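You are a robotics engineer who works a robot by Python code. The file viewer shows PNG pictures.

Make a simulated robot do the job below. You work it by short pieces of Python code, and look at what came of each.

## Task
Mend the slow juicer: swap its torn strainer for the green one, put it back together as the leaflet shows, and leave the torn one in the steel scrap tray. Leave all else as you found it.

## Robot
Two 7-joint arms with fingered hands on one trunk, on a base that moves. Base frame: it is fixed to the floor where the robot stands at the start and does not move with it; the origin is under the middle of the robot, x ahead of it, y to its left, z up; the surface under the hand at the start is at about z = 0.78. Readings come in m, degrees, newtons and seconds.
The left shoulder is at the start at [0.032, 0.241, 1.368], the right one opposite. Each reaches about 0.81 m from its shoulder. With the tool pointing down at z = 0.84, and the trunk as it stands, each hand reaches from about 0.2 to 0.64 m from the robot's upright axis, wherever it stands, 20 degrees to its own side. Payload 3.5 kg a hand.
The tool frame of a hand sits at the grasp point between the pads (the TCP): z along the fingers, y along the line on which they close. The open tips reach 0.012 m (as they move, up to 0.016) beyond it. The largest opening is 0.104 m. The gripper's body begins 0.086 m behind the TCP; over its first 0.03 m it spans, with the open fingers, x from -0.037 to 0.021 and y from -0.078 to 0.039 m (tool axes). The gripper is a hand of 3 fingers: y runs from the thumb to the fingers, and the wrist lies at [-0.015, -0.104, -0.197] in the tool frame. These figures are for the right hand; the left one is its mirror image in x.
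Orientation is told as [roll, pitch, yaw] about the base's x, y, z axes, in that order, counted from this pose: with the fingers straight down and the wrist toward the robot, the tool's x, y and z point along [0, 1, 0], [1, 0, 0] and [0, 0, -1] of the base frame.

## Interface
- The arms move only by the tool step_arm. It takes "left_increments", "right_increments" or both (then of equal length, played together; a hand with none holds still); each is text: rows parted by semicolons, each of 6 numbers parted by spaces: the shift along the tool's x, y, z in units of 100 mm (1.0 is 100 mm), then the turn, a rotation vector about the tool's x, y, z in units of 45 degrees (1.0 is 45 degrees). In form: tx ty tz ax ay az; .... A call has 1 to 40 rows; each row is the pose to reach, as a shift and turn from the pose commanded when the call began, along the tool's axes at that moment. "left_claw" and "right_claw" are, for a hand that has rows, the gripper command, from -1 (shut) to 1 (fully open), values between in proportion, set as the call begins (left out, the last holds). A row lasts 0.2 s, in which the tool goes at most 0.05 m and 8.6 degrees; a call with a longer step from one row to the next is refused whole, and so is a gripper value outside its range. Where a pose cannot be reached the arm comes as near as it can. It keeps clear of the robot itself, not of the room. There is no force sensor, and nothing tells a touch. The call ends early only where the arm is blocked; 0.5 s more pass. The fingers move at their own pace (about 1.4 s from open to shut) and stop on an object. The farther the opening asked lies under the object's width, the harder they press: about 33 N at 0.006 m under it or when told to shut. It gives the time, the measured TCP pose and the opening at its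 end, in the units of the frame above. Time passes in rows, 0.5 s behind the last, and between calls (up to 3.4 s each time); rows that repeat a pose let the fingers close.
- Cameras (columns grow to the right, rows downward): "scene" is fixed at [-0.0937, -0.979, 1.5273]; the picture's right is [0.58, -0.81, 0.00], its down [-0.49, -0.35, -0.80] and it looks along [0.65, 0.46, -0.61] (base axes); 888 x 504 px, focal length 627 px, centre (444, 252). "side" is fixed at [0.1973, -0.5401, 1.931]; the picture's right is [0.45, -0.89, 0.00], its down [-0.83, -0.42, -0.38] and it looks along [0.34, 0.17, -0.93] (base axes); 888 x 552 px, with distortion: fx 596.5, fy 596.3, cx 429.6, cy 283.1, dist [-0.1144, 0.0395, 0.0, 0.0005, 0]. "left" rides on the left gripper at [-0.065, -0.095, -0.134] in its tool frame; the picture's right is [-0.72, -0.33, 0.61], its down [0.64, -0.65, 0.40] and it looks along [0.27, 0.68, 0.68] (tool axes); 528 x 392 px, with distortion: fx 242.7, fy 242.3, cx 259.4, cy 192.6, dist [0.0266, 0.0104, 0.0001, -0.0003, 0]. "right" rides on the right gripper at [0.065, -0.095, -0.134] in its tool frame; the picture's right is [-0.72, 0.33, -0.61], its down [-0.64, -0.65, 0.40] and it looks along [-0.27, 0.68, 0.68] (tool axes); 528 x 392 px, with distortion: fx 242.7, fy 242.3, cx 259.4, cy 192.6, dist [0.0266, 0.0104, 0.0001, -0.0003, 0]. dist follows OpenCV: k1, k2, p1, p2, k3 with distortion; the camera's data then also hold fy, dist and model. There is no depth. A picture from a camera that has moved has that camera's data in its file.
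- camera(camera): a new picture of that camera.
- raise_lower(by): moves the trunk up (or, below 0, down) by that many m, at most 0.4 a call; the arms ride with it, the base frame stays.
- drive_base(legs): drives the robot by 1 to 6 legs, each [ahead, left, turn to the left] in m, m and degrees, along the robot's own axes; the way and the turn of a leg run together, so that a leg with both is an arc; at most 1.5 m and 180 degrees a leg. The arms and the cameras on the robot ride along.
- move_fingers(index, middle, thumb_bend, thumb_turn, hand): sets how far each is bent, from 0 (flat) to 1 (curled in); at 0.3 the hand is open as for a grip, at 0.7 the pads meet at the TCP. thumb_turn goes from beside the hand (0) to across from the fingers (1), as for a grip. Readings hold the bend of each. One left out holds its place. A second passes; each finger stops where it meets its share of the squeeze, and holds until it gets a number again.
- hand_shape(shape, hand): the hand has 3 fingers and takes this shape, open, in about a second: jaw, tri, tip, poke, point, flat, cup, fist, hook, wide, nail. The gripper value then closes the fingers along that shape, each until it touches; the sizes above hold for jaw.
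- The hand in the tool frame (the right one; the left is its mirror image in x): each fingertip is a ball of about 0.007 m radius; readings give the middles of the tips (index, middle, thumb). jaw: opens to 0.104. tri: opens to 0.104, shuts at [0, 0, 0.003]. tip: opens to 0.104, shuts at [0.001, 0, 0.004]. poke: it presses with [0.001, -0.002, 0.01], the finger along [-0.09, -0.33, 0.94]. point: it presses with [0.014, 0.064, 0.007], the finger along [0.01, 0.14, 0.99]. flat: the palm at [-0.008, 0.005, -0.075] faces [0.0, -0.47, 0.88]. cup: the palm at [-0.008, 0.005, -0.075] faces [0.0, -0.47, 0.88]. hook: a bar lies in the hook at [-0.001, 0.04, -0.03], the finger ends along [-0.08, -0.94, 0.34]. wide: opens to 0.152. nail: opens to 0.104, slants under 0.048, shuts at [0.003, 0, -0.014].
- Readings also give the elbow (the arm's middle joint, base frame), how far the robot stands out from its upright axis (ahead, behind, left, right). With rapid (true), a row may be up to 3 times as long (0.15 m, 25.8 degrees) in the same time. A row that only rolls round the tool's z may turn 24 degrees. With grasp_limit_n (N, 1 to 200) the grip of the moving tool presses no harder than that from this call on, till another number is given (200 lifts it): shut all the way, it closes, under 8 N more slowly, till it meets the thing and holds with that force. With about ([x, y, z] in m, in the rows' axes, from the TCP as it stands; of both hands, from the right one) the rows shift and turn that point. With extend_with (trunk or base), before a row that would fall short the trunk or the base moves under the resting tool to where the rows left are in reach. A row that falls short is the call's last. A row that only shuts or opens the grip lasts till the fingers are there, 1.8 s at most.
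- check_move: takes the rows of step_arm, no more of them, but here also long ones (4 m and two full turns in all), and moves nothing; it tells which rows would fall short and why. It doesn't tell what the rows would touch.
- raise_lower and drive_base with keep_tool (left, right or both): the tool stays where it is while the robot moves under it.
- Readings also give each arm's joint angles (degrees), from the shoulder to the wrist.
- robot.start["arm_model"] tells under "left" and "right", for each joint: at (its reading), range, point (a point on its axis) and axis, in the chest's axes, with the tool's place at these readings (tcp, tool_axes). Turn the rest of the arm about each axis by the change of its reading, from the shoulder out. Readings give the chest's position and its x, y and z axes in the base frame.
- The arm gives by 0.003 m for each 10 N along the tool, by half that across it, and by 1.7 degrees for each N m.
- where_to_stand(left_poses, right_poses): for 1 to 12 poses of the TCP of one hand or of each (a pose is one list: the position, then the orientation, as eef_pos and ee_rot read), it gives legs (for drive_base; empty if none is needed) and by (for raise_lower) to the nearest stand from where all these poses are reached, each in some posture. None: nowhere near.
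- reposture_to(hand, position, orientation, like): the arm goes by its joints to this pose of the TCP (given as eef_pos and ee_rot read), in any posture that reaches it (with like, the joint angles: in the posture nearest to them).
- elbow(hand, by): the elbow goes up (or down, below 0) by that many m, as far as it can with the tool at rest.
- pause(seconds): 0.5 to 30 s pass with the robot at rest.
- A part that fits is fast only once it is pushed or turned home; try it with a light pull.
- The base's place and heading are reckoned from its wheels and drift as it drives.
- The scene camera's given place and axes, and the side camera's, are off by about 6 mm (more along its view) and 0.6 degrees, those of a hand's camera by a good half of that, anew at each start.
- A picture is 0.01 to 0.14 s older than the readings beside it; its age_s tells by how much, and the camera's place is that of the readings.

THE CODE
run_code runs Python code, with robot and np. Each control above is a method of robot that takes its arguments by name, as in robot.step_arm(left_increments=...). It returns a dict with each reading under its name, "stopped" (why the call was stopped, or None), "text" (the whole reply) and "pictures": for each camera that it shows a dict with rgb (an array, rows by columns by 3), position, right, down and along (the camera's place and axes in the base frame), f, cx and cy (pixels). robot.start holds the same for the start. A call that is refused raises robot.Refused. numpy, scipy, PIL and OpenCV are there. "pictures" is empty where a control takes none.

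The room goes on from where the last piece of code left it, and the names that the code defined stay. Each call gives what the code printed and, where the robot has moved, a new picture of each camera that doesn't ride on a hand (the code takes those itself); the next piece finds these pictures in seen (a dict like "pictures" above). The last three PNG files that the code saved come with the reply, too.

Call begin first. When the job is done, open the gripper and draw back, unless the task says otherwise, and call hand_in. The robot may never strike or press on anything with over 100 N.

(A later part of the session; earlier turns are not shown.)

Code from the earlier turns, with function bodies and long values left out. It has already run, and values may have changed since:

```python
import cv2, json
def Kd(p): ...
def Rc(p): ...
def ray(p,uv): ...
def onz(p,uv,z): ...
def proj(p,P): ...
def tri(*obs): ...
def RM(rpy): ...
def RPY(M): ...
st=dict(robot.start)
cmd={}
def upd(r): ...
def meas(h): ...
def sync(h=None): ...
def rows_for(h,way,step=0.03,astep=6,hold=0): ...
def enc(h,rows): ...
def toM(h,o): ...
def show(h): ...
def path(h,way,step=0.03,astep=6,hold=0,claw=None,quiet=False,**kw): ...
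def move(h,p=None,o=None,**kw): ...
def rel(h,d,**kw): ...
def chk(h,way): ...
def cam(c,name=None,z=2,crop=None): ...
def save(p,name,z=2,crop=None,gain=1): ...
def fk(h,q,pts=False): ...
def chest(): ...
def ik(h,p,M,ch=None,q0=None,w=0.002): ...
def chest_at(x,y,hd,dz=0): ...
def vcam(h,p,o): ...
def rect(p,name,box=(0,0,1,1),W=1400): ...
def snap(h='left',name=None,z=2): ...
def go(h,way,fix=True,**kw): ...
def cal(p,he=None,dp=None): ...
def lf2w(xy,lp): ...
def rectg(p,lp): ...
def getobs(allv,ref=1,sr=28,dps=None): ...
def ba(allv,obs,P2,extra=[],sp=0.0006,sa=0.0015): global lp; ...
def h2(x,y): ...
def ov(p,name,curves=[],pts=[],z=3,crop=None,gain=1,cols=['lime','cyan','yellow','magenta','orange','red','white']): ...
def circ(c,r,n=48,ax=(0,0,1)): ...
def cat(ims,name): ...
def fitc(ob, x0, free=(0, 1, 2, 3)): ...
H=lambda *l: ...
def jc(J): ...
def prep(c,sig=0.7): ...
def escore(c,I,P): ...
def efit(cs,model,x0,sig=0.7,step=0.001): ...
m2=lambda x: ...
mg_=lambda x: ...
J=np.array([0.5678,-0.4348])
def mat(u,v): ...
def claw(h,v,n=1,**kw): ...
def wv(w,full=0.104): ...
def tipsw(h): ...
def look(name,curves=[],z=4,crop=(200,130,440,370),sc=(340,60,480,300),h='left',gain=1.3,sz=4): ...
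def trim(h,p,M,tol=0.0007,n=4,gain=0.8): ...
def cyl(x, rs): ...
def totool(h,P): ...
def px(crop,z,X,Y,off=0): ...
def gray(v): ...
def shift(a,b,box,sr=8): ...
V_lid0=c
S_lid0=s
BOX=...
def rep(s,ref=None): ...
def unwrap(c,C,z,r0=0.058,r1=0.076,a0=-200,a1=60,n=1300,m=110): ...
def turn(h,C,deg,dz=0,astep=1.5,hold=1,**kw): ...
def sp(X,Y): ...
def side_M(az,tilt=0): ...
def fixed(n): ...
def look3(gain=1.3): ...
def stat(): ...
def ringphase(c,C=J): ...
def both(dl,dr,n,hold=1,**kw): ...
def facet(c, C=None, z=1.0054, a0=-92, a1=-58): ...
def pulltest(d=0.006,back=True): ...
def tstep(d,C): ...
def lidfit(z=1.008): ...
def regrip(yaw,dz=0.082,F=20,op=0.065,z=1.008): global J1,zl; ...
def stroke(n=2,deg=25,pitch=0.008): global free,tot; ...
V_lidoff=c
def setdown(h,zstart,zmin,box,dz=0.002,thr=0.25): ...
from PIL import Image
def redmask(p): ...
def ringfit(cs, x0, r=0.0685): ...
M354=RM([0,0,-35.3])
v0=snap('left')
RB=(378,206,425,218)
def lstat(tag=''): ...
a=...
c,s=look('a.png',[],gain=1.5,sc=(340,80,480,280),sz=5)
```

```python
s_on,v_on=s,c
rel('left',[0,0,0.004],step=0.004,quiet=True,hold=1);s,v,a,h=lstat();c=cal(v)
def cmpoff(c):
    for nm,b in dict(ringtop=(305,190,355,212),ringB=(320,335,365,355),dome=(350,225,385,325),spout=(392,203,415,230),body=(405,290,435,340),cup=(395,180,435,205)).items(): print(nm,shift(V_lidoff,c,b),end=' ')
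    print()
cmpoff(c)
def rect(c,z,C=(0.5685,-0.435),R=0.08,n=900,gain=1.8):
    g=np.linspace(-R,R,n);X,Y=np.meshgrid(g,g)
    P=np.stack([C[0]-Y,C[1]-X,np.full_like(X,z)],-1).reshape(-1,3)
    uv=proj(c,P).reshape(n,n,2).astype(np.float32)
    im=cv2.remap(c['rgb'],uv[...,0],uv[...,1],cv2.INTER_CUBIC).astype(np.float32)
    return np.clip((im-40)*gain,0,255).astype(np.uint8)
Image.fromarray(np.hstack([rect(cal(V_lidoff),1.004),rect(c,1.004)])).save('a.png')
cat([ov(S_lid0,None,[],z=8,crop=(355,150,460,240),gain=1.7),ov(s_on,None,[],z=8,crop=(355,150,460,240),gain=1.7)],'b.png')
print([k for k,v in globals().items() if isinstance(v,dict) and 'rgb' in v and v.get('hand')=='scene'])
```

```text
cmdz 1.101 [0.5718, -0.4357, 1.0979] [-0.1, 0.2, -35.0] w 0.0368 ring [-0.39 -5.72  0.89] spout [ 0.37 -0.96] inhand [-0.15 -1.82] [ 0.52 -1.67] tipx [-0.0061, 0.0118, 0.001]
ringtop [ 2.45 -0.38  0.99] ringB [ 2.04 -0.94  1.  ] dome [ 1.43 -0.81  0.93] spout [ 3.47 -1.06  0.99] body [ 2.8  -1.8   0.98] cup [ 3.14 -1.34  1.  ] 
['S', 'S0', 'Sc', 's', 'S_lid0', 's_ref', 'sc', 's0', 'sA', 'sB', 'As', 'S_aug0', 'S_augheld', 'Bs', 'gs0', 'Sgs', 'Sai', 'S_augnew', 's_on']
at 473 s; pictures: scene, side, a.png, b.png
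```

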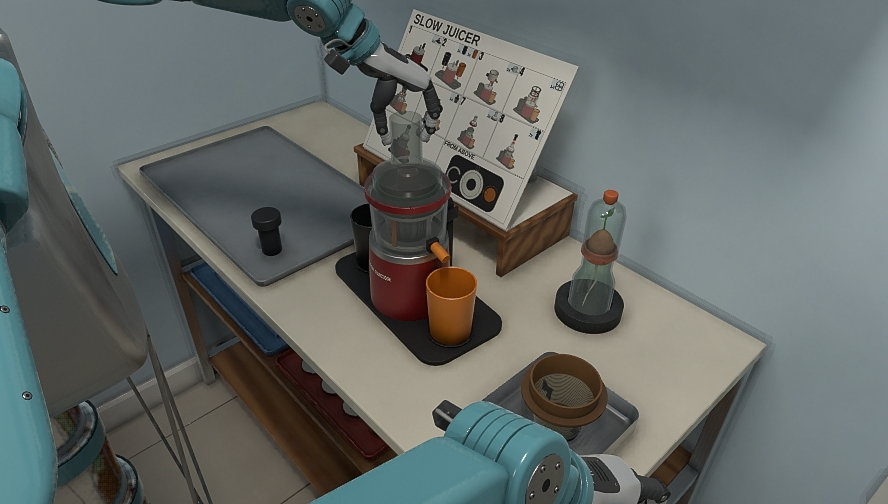

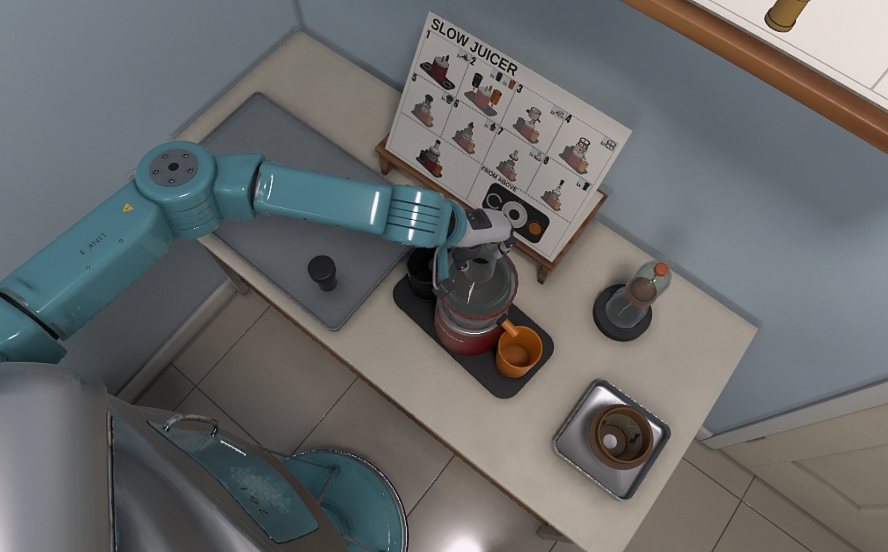

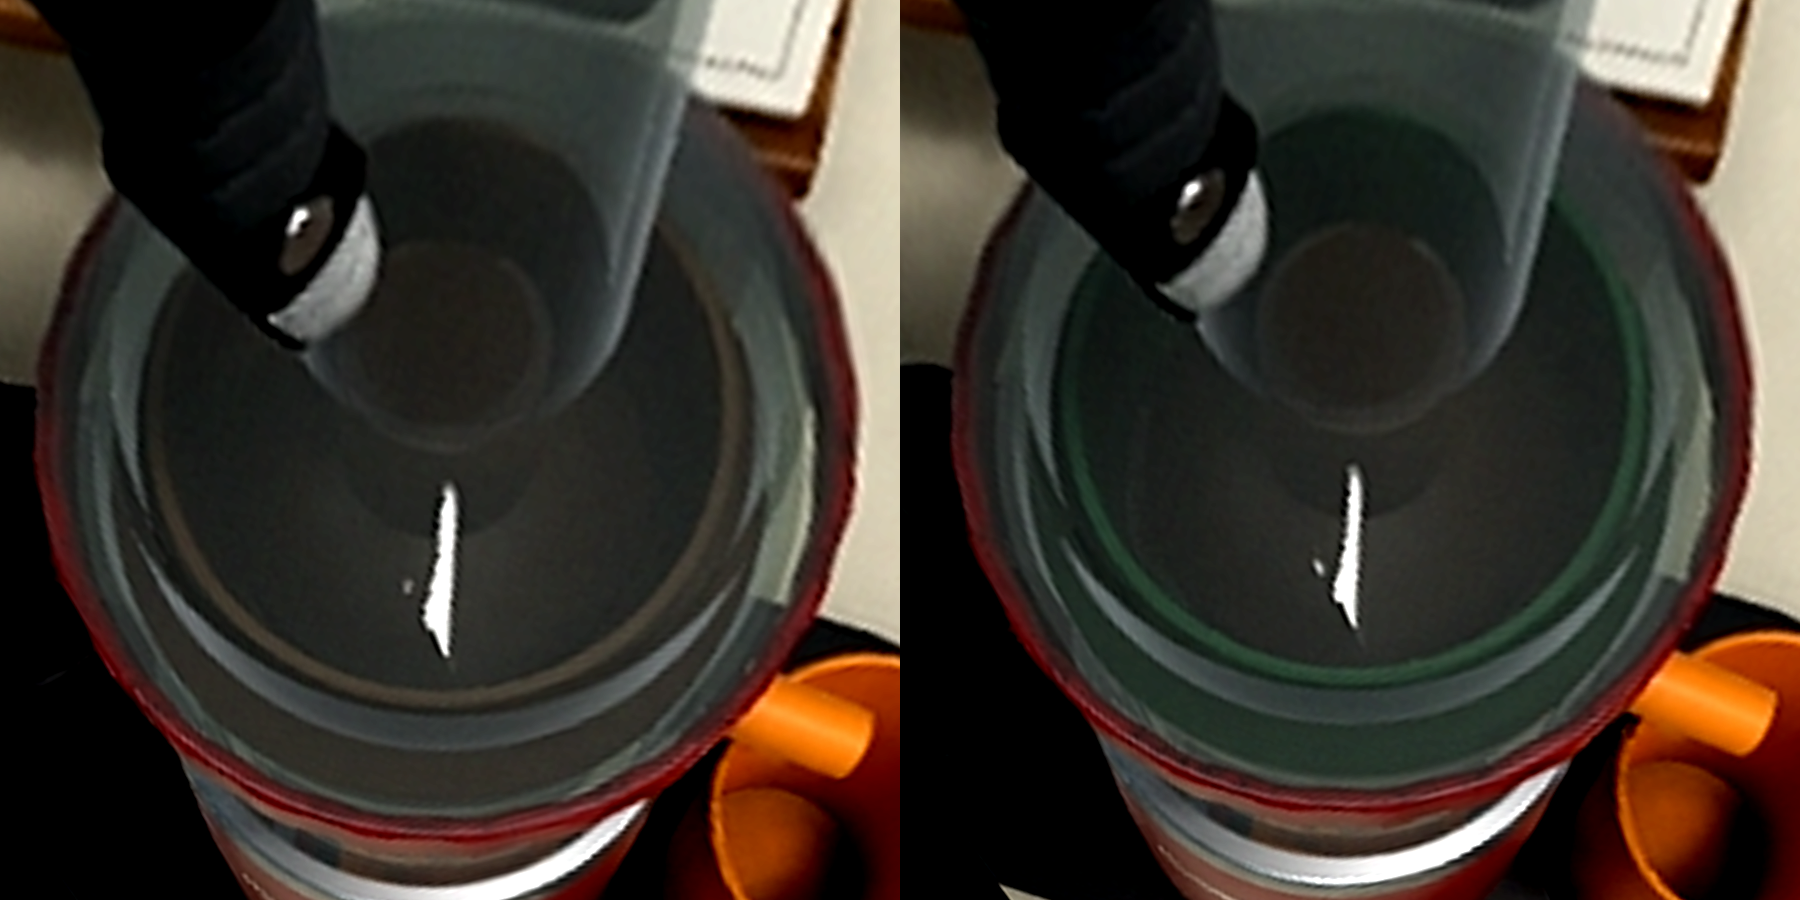

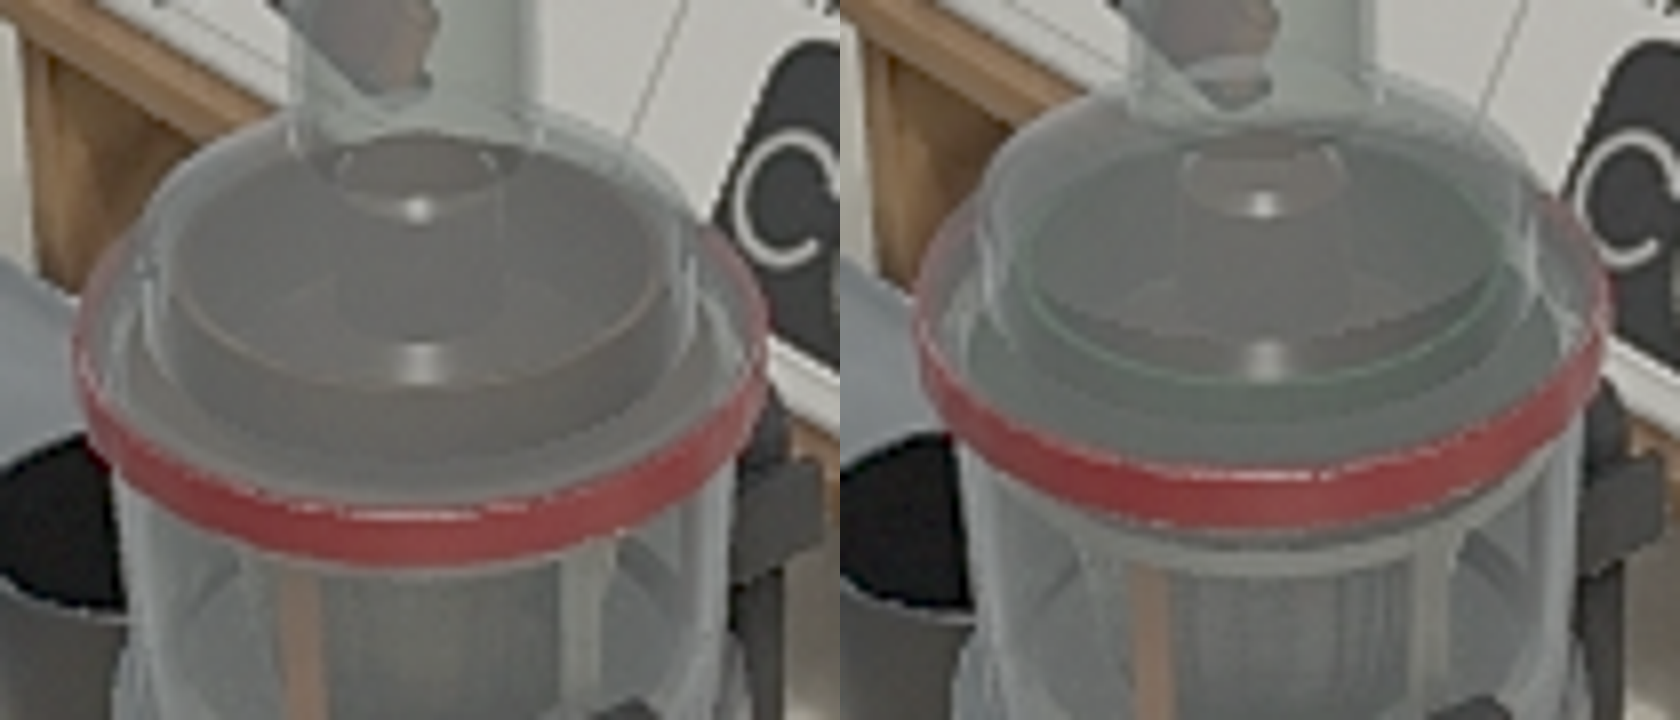

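```python
D0=dict(robot.start['pictures']['side']);D0['hand']='side';D0=cal(D0)
Sst=dict(robot.start['pictures']['scene']);Sst['hand']='scene';Sst=cal(Sst)
sd=fixed('side');s=fixed('scene')
cat([ov(D0,None,[],z=8,crop=(425,240,530,335),gain=1.7),ov(sd,None,[],z=8,crop=(425,240,530,335),gain=1.7)],'b.png')
def redprof(c,C,z,angs,r=0.0685,span=0.006):
    # for each azimuth: centroid of redness along the picture of a radial line through the ring wall
    m=redmask(c);out=[]
    for a in np.radians(angs):
        u=np.array([np.cos(a),np.sin(a),0]);P0=np.r_[C,z]+u*r
        t=np.array([-np.sin(a),np.cos(a),0]);uv0=proj(c,P0[None])[0];tt=proj(c,(P0+t*0.001)[None])[0]-uv0;n=np.array([-tt[1],tt[0]]);n/=np.linalg.norm(n)
        k=np.linspace(-7,7,57);uv=(uv0+k[:,None]*n).astype(np.float32)
        v=cv2.remap(m,uv[:,0][None],uv[:,1][None],cv2.INTER_CUBIC)[0]
        w=np.clip(v-0.4*v.max(),0,None);kc=(w*k).sum()/w.sum()
        Jm=np.array([(proj(c,(P0+e*0.001)[None])[0]-uv0)@n for e in np.eye(3)])
        out.append((kc,v.max(),Jm))
    return out
def ringoff(s,sd,dz):
    A=[];b=[]
    for c0,c1,angs in ((Sst,s,np.arange(-200,-80,4.)),(D0,sd,np.r_[np.arange(-185,-120,3.),np.arange(-85,-45,3.)])):
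        p0=redprof(c0,J,0.9995,angs);p1=redprof(c1,J,0.9995+dz,angs)
        for a,q0,q1 in zip(angs,p0,p1):
            if min(q0[1],q1[1])>12:
                A.append(q1[2]);b.append(q1[0]-q0[0])
    A=np.array(A);b=np.array(b);w=np.ones(len(b))
    for i in range(10):
        x=np.linalg.lstsq(A*w[:,None],b*w,rcond=None)[0];r=b-A@x;w=1/np.sqrt(1+(r/0.2)**2)
    return np.round(x+[0,0,dz*1000],2),len(b),round(float(np.median(abs(r))),2)
print(ringoff(s,sd,0.010))
print('bowl walls',[shift(Sst,s,b) for b in [(366,222,380,245),(438,222,452,236),(375,245,430,262)]])
```

```text
(array([1.05, 0.89, 9.72]), 66, 0.13)
bowl walls [array([ 0.28, -0.45,  0.98]), array([ 0.65, -0.92,  0.98]), array([ 0.37, -0.09,  0.97])]
at 473 s; pictures: b.png
```

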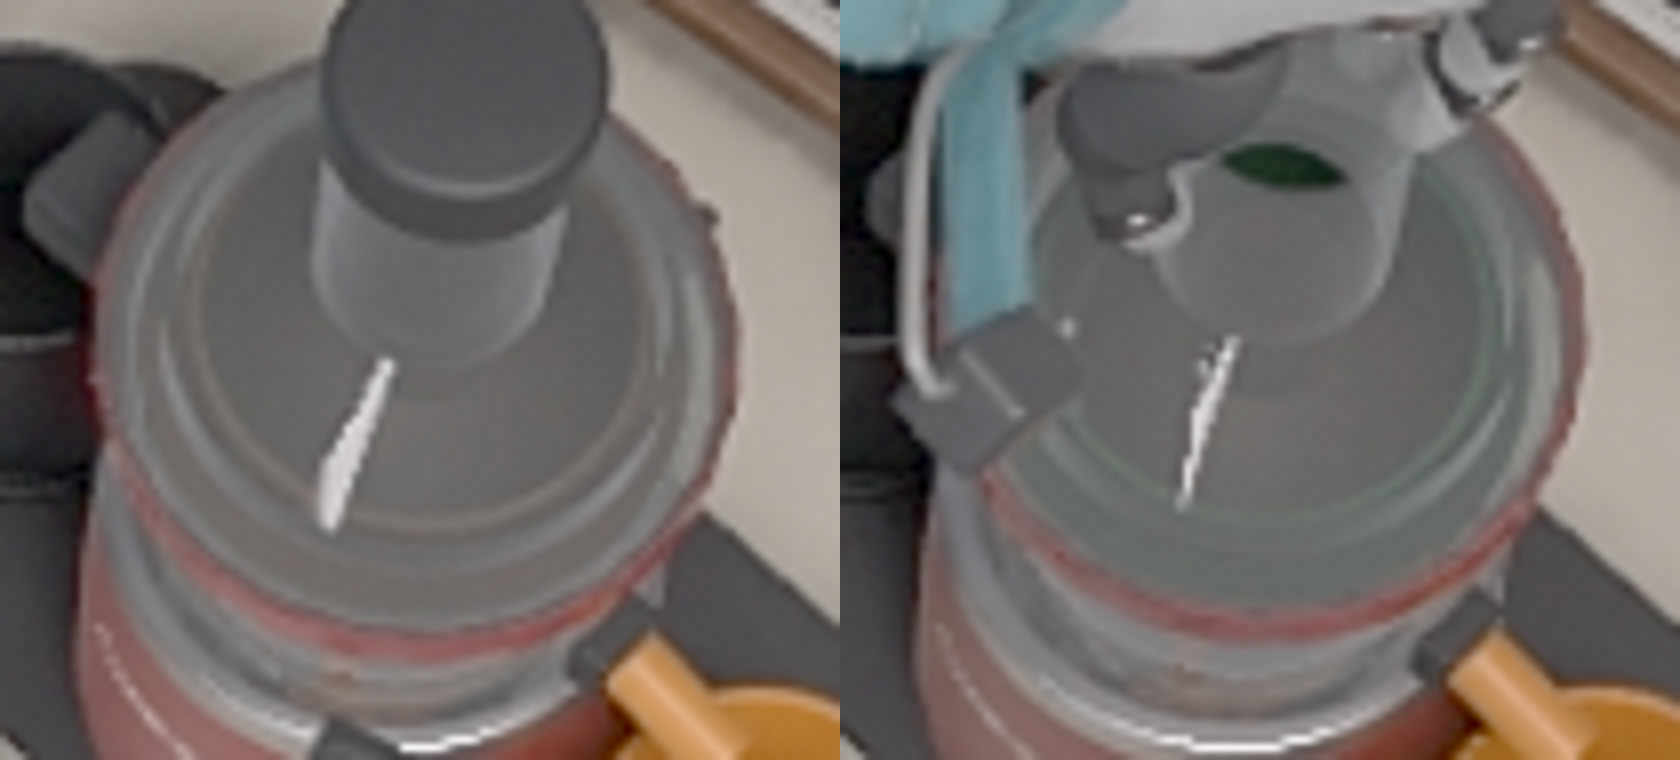

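```python
def ro(dz):
    s=fixed('scene');sd=fixed('side');r=ringoff(s,sd,dz);return r[0]
s=fixed('scene');sd=fixed('side')
print('side spout',shift(D0,sd,(503,320,522,338)),'side steel',shift(D0,sd,(455,326,495,338)),'scene spout',shift(Sst,s,BOX['spout']),'fork',shift(Sst,s,BOX['fork']),'block',shift(Sst,s,(425,235,440,250)))
rel('left',[0,0,0.0015],quiet=True,hold=1);print(ro(0.011))
for i in range(3):
    o=ro(0.011);e=np.array([0.4,-0.1])-o[:2]
    if np.hypot(*e)<0.35: break
    rel('left',np.r_[e*0.001*0.9,0],quiet=True,hold=2)
print('before',ro(0.011))
v0=snap('left');s,v,a,h=lstat()
for k in range(6):
    rel('left',[0,0,-0.0015],step=0.004,quiet=True,hold=1)
    pa_=a;s,v,a,h=lstat();print('   ',ro(max(0,-a[1]/540)))
    if np.hypot(*h[:2])>2.0 or (k>0 and a[1]-pa_[1]<0.25): print('stopped');break
```

```text
side spout [ 1.06 -0.44  0.98] side steel [-0.29  0.09  0.64] scene spout [ 0.27 -0.75  0.97] fork [-0.03  0.02  0.99] block [ 0.77 -0.27  0.99]
[ 0.98  2.12 11.55]
before [ 0.23  0.08 11.36]
 cmdz 1.1025 [0.5699, -0.4374, 1.1005] [0.0, 0.3, -34.9] w 0.037 ring [-0.66 -6.73  0.87] spout [ 0.37 -0.96] inhand [-0.   -0.01] [-0.02 -0.  ] tipx [-0.0061, 0.0118, 0.0002]
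 cmdz 1.101 [0.5692, -0.4377, 1.1001] [0.0, 0.3, -34.9] w 0.037 ring [-0.25 -5.9   0.91] spout [ 0.37 -0.96] inhand [ 0.13 -0.24] [-0.3  -0.18] tipx [-0.0061, 0.0118, 0.0002]
    [ 0.15 -0.2  10.5 ]
 cmdz 1.0995 [0.5696, -0.4373, 1.0988] [0.0, 0.3, -34.9] w 0.037 ring [-0.08 -5.03  0.9 ] spout [ 0.36 -0.95] inhand [-0.5   0.18] [-0.44 -0.06] tipx [-0.0061, 0.0118, 0.0002]
    [0.74 0.01 8.67]
 cmdz 1.098 [0.5702, -0.4373, 1.0963] [0.0, 0.3, -35.0] w 0.037 ring [ 0.95 -3.95  0.88] spout [ 0.36 -0.95] inhand [-0.54  0.02] [-0.71  0.04] tipx [-0.0061, 0.0118, 0.0002]
    [0.69 0.17 7.03]
 cmdz 1.0965 [0.5691, -0.4382, 1.0955] [-0.1, 0.2, -34.9] w 0.037 ring [ 0.96 -2.76  0.9 ] spout [ 0.36 -0.96] inhand [-0.69  0.53] [-1.41  0.23] tipx [-0.0061, 0.0118, 0.0002]
    [ 0.95 -0.33  4.65]
 cmdz 1.095 [0.5706, -0.437, 1.0932] [-0.1, 0.3, -34.9] w 0.037 ring [ 1.97 -2.17  0.87] spout [ 0.24 -0.61] inhand [-0.44 -1.03] [-1.05 -0.63] tipx [-0.0061, 0.0118, 0.0002]
    [ 0.87 -0.37  3.91]
 cmdz 1.0935 [0.5706, -0.4371, 1.093] [-0.1, 0.2, -34.9] w 0.037 ring [ 1.4  -2.13  0.87] spout [ 0.26 -0.52] inhand [-0.57 -1.12] [-1.39 -0.57] tipx [-0.0061, 0.0118, 0.0002]
    [ 0.63 -0.83  3.94]
stopped
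at 478 s; pictures: scene, side
```

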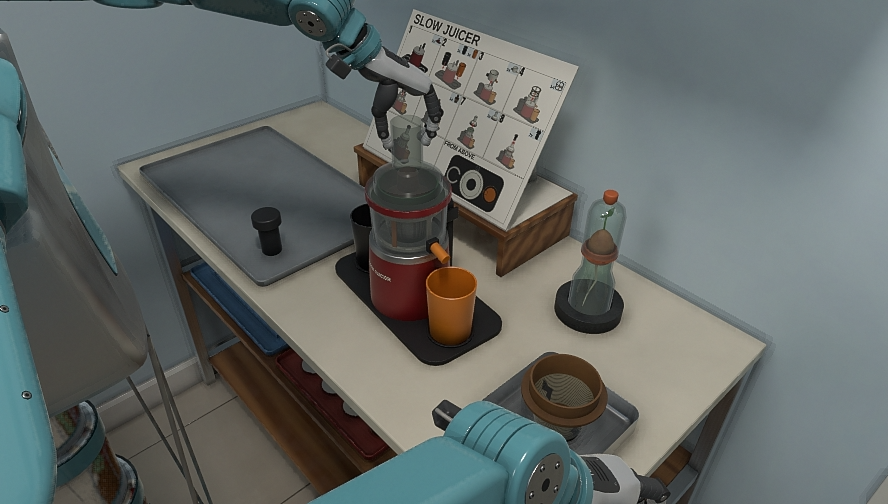

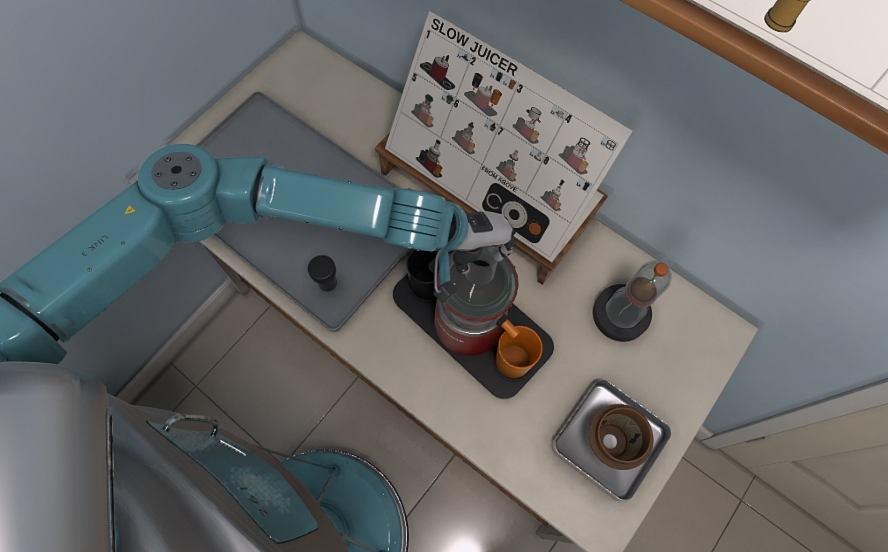

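```python
c=cal(snap('left'));J1=np.array([0.5684,-0.4353])
print('C from tool',(cmd['left'][0]+cmd['left'][1]@np.array([0.0005,-0.002,0]))[:2],'facet',facet(c,J1,z=1.009))
C=(cmd['left'][0]+cmd['left'][1]@np.array([0.0005,-0.002,0]))[:2]
cw=0
for k in range(4):
    turn('left',C,-6,dz=-0.006*6/360,astep=3,hold=1,quiet=True);cw+=6
    s,v,a,h=lstat(cw);print('    ',ro(0.003),'facet',facet(cal(v),J1,z=1.009))
c,s=look('a.png',[],gain=1.5,sc=(340,80,480,280),sz=5)
```

```text
C from tool [ 0.5688 -0.4361] facet (4.7, 0.15)
6 cmdz 1.0934 [0.5697, -0.4386, 1.093] [0.2, 0.3, -40.8] w 0.0373 ring [ 0.99 -1.98  0.91] spout [ 0.37 -0.44] inhand [ 1.32 -0.71] [ 1.52 -0.18] tipx [-0.0061, 0.0107, 0.0002]
     [ 0.42 -0.84  3.66] facet (14.5, 0.28)
12 cmdz 1.0933 [0.5697, -0.4385, 1.0927] [-0.2, 0.2, -47.0] w 0.0373 ring [ 1.09 -1.97  0.92] spout [ 0.38 -0.43] inhand [ 1.88 -0.14] [-4.24  0.18] tipx [-0.0061, 0.0107, 0.0002]
     [ 0.41 -1.11  3.68] facet (7.8, 0.25)
18 cmdz 1.0932 [0.5694, -0.4388, 1.0926] [-0.1, 0.2, -53.1] w 0.0373 ring [ 0.68 -1.8   0.92] spout [ 0.36 -0.42] inhand [ 1.91 -0.38] [-1.7  -0.08] tipx [-0.0061, 0.0107, 0.0002]
     [ 0.07 -0.53  3.44] facet (2.4, 0.24)
24 cmdz 1.0931 [0.57, -0.4391, 1.0927] [-0.1, 0.3, -59.0] w 0.0373 ring [-0.37 -1.79  0.92] spout [ 0.35 -0.38] inhand [-0.58 -0.02] [-2.5  -0.27] tipx [-0.0061, 0.0107, 0.0002]
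     [-0.22 -0.87  3.42] facet (11.9, 0.29)
at 482 s; pictures: scene, side, a.png
```

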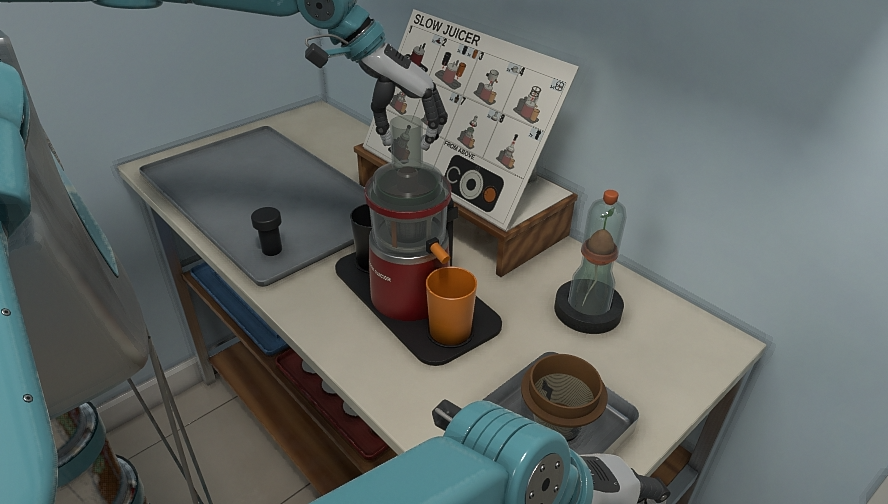

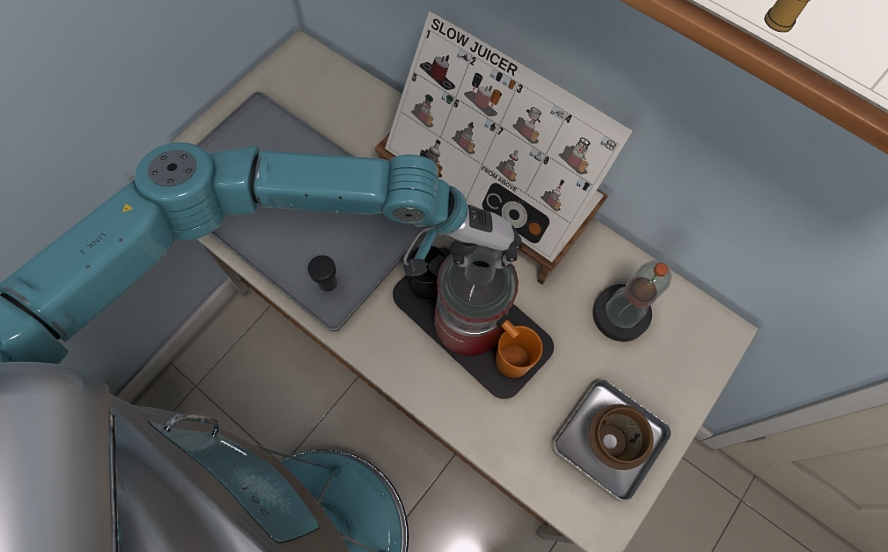

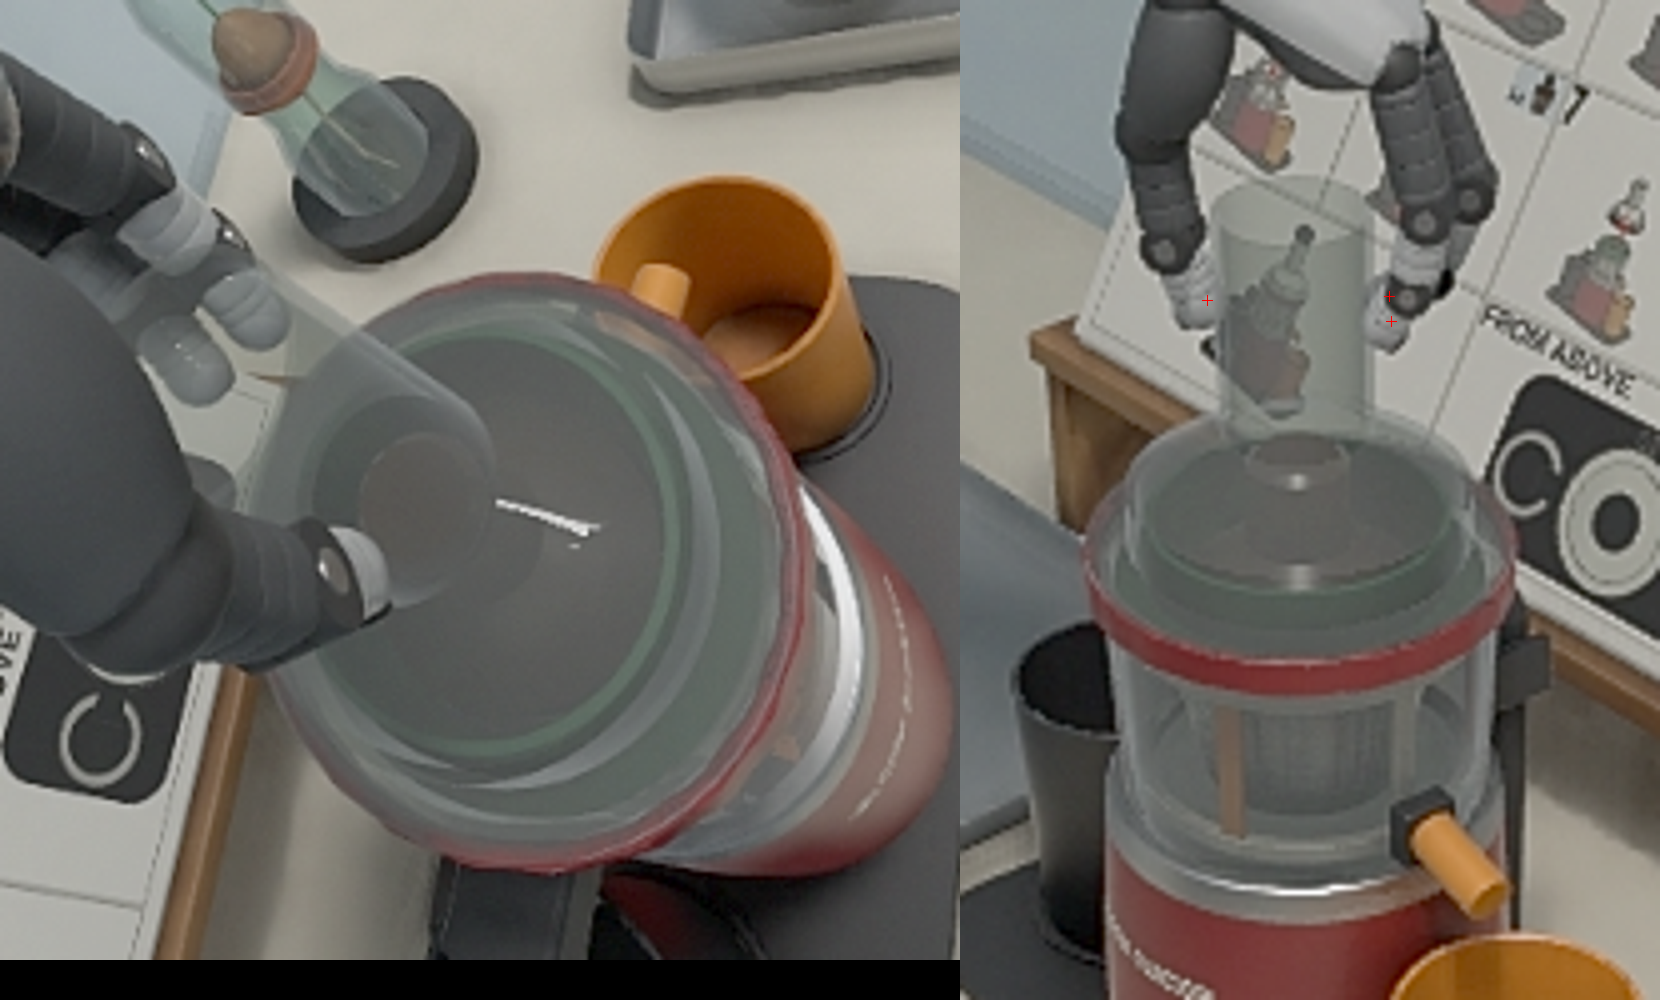

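```python
def regrip2(yaw,F=20,dz=0.083):
    global C,v0,zl
    claw('left',wv(0.066),3)
    o=ro(0.002);print('free lid',o,'spout',shift(S_lid0,fixed('scene'),BOX['spout']))
    zl=1.0062+o[2]/1000
    C=np.array([0.5682,-0.4347])+o[:2]/1000;M=RM([0,0,yaw])
    pg=np.r_[C,zl+dz]-M@np.array([0.0015,-0.002,0])
    go('left',(pg,M),step=0.012,astep=7,fix=False,quiet=True);trim('left',pg,M,tol=0.0012,n=2)
    claw('left',-1,8,grasp_limit_n=F)
    v0=snap('left');print('gripped',ro(0.002),'facet',facet(cal(v0),C,z=zl-0.001))
def screw(n,deg=12,press=0.0):
    global cw
    if press: rel('left',[0,0,-press],quiet=True,hold=1)
    for k in range(n):
        r=turn('left',C,-deg,dz=-0.006*deg/360,astep=4,hold=1,quiet=True);cw+=deg
        s=fixed('scene');v=cal(snap('left'))
        print(cw,st['left_eef_pos'],st['left_ee_rot'],'tipx',[t[0] for t in st['left_fingertips']],'ring',ro(0.002),'spout',shift(S_lid0,s,BOX['spout'])[:2],'body',shift(S_lid0,s,BOX['body'])[:2],'facet',facet(v,C,z=zl-0.001),r['stopped'])
        if abs(st['left_fingertips'][2][0])>0.002: print('resist');break
regrip2(-11)
screw(4,12,press=0.001)
```

```text
left w 0.0663 bend [0.45, 0.45, 0.44, 0.99] tips [[-0.0057, 0.0396, 0.0042], [0.0102, 0.0393, 0.0045], [-0.0001, -0.0405, 0.0029]] pos [0.5691, -0.4386, 1.0912] [-0.1, 0.3, -59.0] None
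free lid [ 0.15 -0.84  3.27] spout [ 0.36 -0.37  0.96]
  trim [-0.8  0.5  0.1] [0.0, 0.2, -10.9]
left w 0.0384 bend [0.56, 0.57, 0.55, 1.0] tips [[-0.0067, 0.0265, 0.0042], [0.012, 0.0254, 0.0046], [-0.0005, -0.0301, 0.0029]] pos [0.5693, -0.4367, 1.0922] [0.0, 0.2, -10.9] None
gripped [ 0.18 -0.95  3.27] facet (3.3, 1.1)
36 [0.5698, -0.4373, 1.0931] [0.2, 0.2, -23.2] tipx [-0.005, 0.0116, -0.0009] ring [-0.04 -1.1   3.41] spout [ 0.33 -0.39] body [-0.04 -0.03] facet (11.7, 0.48) None
48 [0.5699, -0.4375, 1.0929] [0.2, 0.3, -34.9] tipx [-0.005, 0.0116, -0.0009] ring [-0.23 -0.82  3.06] spout [ 0.35 -0.4 ] body [-0.04 -0.02] facet (6.3, 0.15) None
60 [0.5686, -0.4378, 1.0921] [0.3, 0.0, -47.1] tipx [-0.005, 0.0116, 0.0] ring [-0.06 -0.79  2.64] spout [ 0.34 -0.39] body [-0.04 -0.03] facet (7.2, 0.24) None
72 [0.5681, -0.4383, 1.0916] [-0.2, 0.1, -59.1] tipx [-0.005, 0.0116, 0.0018] ring [-0.54 -0.46  2.43] spout [ 0.12 -0.17] body [-0.05 -0.02] facet (10.6, 0.27) None
at 493 s; pictures: scene, side
```

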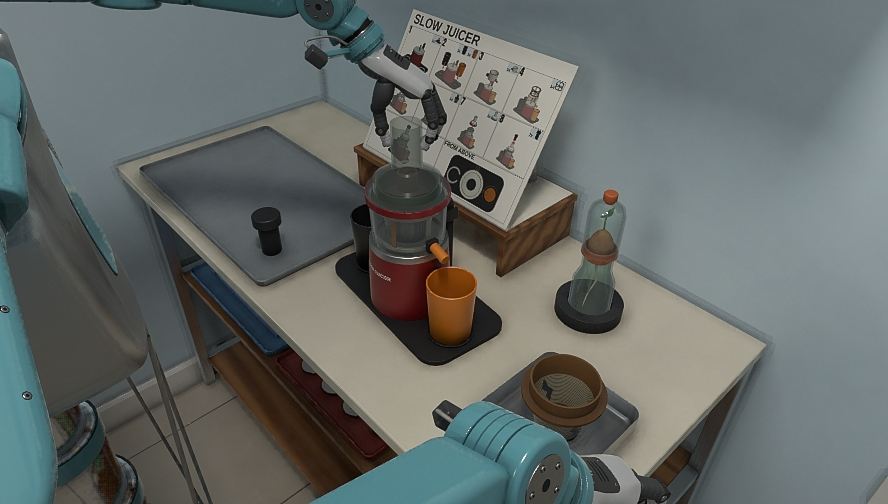

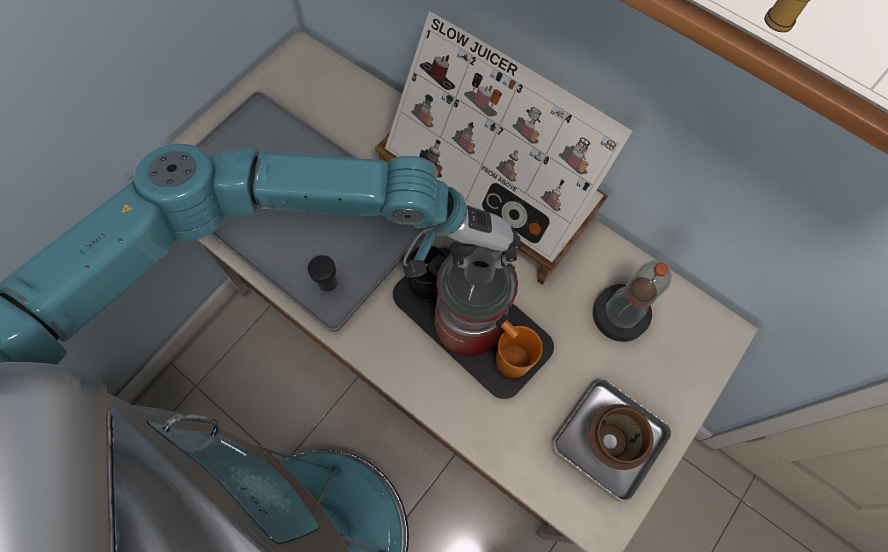

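```python
regrip2(-11)
screw(4,12,press=0.001)
regrip2(-11)
screw(4,12,press=0.001)
```

```text
left w 0.0659 bend [0.45, 0.45, 0.45, 0.99] tips [[-0.0057, 0.0403, 0.0039], [0.0111, 0.0391, 0.0043], [0.0002, -0.0411, 0.0031]] pos [0.5679, -0.4382, 1.0913] [-0.2, 0.0, -59.1] None
free lid [-0.61  0.01  2.1 ] spout [ 0.02 -0.05  0.99]
left w 0.0389 bend [0.56, 0.57, 0.55, 1.0] tips [[-0.0066, 0.026, 0.0039], [0.0108, 0.0237, 0.004], [-0.0001, -0.03, 0.003]] pos [0.5696, -0.4357, 1.0912] [0.1, 0.0, -11.0] None
gripped [-0.76 -0.01  2.11] facet (3.2, 1.08)
84 [0.5689, -0.4362, 1.0918] [0.4, -0.2, -22.9] tipx [-0.0066, 0.0108, -0.0001] ring [-0.74 -0.68  2.32] spout [ 0.   -0.04] body [-0.04 -0.03] facet (11.2, 0.7) None
96 [0.5689, -0.4365, 1.091] [0.1, -0.1, -35.1] tipx [-0.0066, 0.0108, -0.0001] ring [-0.84 -0.28  1.85] spout [-0.03  0.01] body [-0.04 -0.02] facet (13.4, 0.21) None
108 [0.5689, -0.4367, 1.0908] [0.3, 0.0, -47.0] tipx [-0.0066, 0.0108, 0.0004] ring [-1.11 -0.14  1.72] spout [-0.03 -0.03] body [-0.05 -0.02] facet (2.7, 0.18) None
120 [0.5685, -0.4368, 1.0899] [0.3, -0.1, -59.0] tipx [-0.0066, 0.0108, 0.0004] ring [-1.03 -0.32  1.39] spout [-0.03 -0.02] body [-0.05 -0.02] facet (4.9, 0.07) None
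left w 0.0668 bend [0.44, 0.44, 0.44, 1.0] tips [[-0.006, 0.0397, 0.0042], [0.0105, 0.04, 0.0045], [0.0018, -0.0407, 0.0032]] pos [0.5671, -0.4364, 1.0886] [0.3, 0.1, -58.9] None
free lid [-0.94 -0.23  1.32] spout [-0.02 -0.    1.  ]
  trim [ 0.6 -1.2  1.3] [0.5, 0.3, -11.2]
  trim [-0.2  0.4 -0.3] [0.0, -0.3, -10.8]
left w 0.0377 bend [0.55, 0.57, 0.55, 1.0] tips [[-0.0059, 0.0263, 0.0038], [0.0109, 0.0249, 0.0043], [0.0, -0.0297, 0.0033]] pos [0.5683, -0.4366, 1.0899] [0.0, -0.2, -10.8] None
gripped [-0.93  0.13  1.24] facet (3.0, 1.52)
132 [0.5676, -0.4361, 1.0907] [0.1, -0.2, -22.8] tipx [-0.0059, 0.0109, -0.0012] ring [-0.71  0.13  1.11] spout [-0.18  0.05] body [-0.04 -0.02] facet (11.9, 0.48) None
144 [0.5673, -0.4365, 1.0905] [0.3, -0.4, -34.9] tipx [-0.0059, 0.0109, -0.0005] ring [-0.53  0.05  0.79] spout [-0.18  0.06] body [-0.04 -0.01] facet (9.4, 0.15) None
156 [0.5686, -0.438, 1.0889] [0.2, -0.5, -46.4] tipx [-0.0059, 0.0109, -0.0005] ring [-0.59  0.06  0.42] spout [-0.17  0.05] body [-0.04 -0.03] facet (0.2, 0.16) None
168 [0.5689, -0.438, 1.0888] [0.2, -0.5, -58.3] tipx [-0.0061, 0.0109, -0.0018] ring [-0.59  0.11  0.31] spout [-0.18  0.06] body [-0.04 -0.02] facet (7.5, 0.13) None
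at 515 s; pictures: scene, side
```

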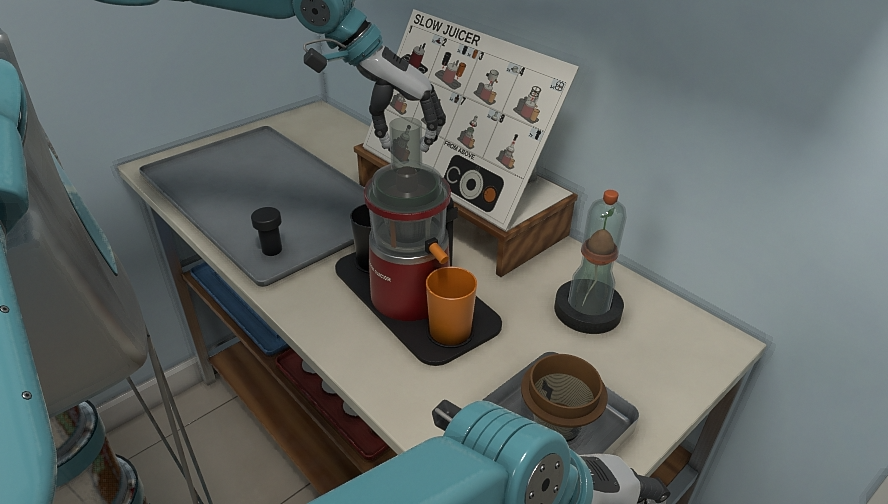

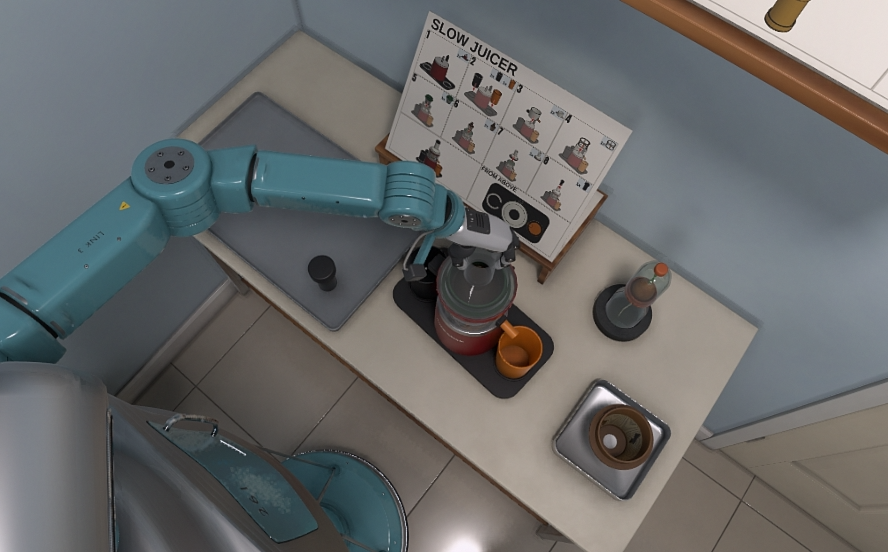

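```python
regrip2(-30,F=200)
print('orig facet',facet(cal(V_lid0),J,z=1.0054))
def tighten(n,deg=3):
    global cw
    for k in range(n):
        r=turn('left',C,-deg,dz=-0.006*deg/360,astep=3,hold=1,quiet=True);cw+=deg
        s=fixed('scene');v=cal(snap('left'))
        print(cw,st['left_eef_pos'],st['left_ee_rot'],'cmdyaw',np.round(RPY(cmd['left'][1])[2],1),'w',st['left_width'],'tipx',[t[0] for t in st['left_fingertips']],'ring',ro(0.0),'spout',shift(S_lid0,s,BOX['spout'])[:2],'body',shift(S_lid0,s,BOX['body'])[:2],'facet',facet(v,C,z=1.0054),r['stopped'])
        if abs(st['left_fingertips'][2][0])>0.0035 or np.hypot(*shift(S_lid0,s,BOX['body'])[:2])>0.4: print('resist');break
tighten(5)
```

```text
left w 0.0679 bend [0.44, 0.44, 0.44, 0.99] tips [[-0.0063, 0.0396, 0.0045], [0.0108, 0.0403, 0.0041], [-0.0001, -0.041, 0.0029]] pos [0.5672, -0.4368, 1.0883] [0.4, -0.3, -58.5] None
free lid [-0.52 -0.1   0.31] spout [-0.17  0.06  1.  ]
  trim [-0.4  1.1 -0.4] [-0.1, 0.0, -30.2]
  trim [1.4 0.5 1.3] [-0.1, 0.0, -30.2]
left w 0.0348 bend [0.56, 0.58, 0.55, 1.0] tips [[-0.0073, 0.0246, 0.0039], [0.0114, 0.023, 0.0037], [-0.0003, -0.03, 0.0035]] pos [0.5697, -0.4371, 1.0904] [-0.1, 0.0, -30.0] None
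gripped [-0.85 -0.09  0.35] facet (3.8, 0.42)
orig facet (0.1, 0.21)
171 [0.5702, -0.4367, 1.0904] [0.0, 0.2, -32.9] cmdyaw -33.0 w 0.035 tipx [-0.0057, 0.0115, -0.0019] ring [-0.79  0.25  0.24] spout [-0.24  0.13] body [-0.05 -0.02] facet (6.5, 0.21) None
174 [0.5703, -0.4364, 1.0905] [0.1, 0.1, -35.8] cmdyaw -36.0 w 0.0332 tipx [-0.0051, 0.0115, -0.0021] ring [-0.92  0.35  0.21] spout [-0.23  0.14] body [-0.04 -0.02] facet (5.3, 0.22) None
177 [0.5705, -0.4361, 1.0905] [0.2, 0.1, -38.5] cmdyaw -39.0 w 0.0332 tipx [-0.0051, 0.012, -0.0021] ring [-0.74  0.77  0.07] spout [-0.4   0.26] body [-0.05 -0.01] facet (4.0, 0.26) None
180 [0.5702, -0.4363, 1.0904] [0.1, 0.0, -41.2] cmdyaw -42.0 w 0.0329 tipx [-0.0051, 0.0118, -0.0021] ring [-0.64  0.78  0.3 ] spout [-0.53 -0.04] body [-0.05 -0.01] facet (0.2, 0.28) None
183 [0.5699, -0.4366, 1.0904] [0.2, -0.1, -44.3] cmdyaw -45.0 w 0.0331 tipx [-0.0051, 0.0118, -0.0015] ring [-0.53  1.17 -0.  ] spout [-0.63  0.03] body [-0.05 -0.02] facet (10.5, 0.16) None
at 526 s; pictures: scene, side
```

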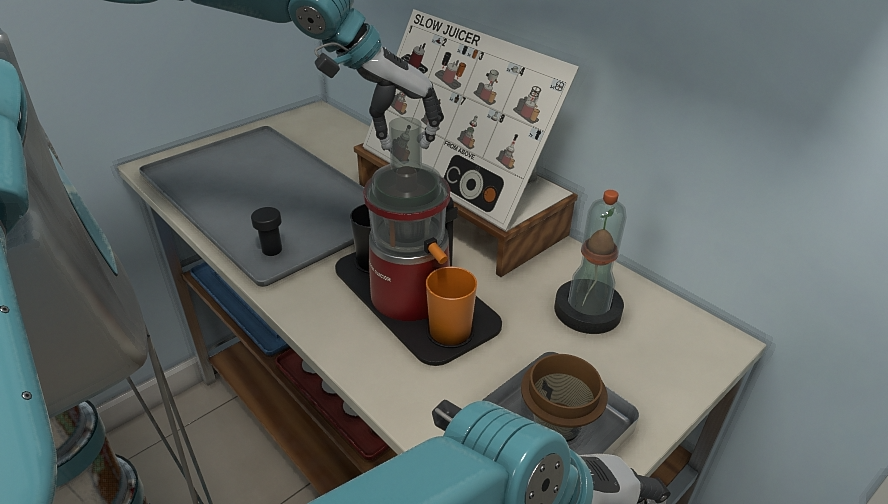

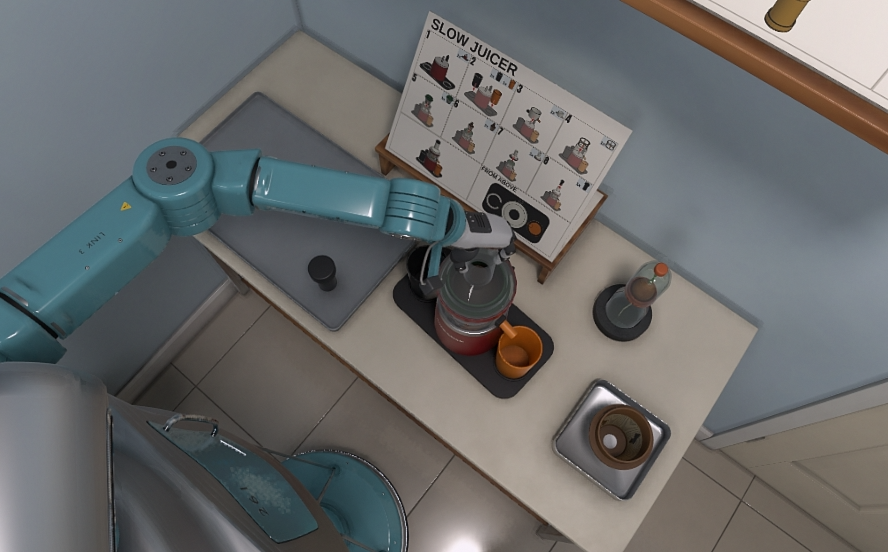

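```python
tighten(4)
c,s=look('a.png',[],gain=1.5,sc=(340,80,480,300),sz=4)
```

```text
186 [0.5687, -0.4368, 1.0903] [0.1, 0.0, -47.1] cmdyaw -48.0 w 0.0331 tipx [-0.0051, 0.0118, -0.0015] ring [-0.4   1.31 -0.12] spout [-0.66  0.01] body [-0.05 -0.02] facet (8.0, 0.23) None
189 [0.5685, -0.4369, 1.0902] [0.2, -0.1, -50.0] cmdyaw -51.0 w 0.0331 tipx [-0.0051, 0.0118, -0.0015] ring [-0.53  0.94  0.11] spout [-0.67  0.01] body [-0.04 -0.02] facet (5.6, 0.2) None
192 [0.5686, -0.4366, 1.0903] [0.4, -0.1, -52.8] cmdyaw -54.0 w 0.0332 tipx [-0.0051, 0.0118, -0.0015] ring [-0.39  0.64  0.23] spout [-0.86  0.12] body [-0.05 -0.02] facet (3.4, 0.21) None
195 [0.5689, -0.4364, 1.0903] [0.2, -0.3, -55.7] cmdyaw -57.0 w 0.0332 tipx [-0.0051, 0.0118, -0.0014] ring [-0.39  1.34  0.1 ] spout [-0.96  0.16] body [-0.05 -0.01] facet (2.5, 0.18) None
at 528 s; pictures: scene, side, a.png
```

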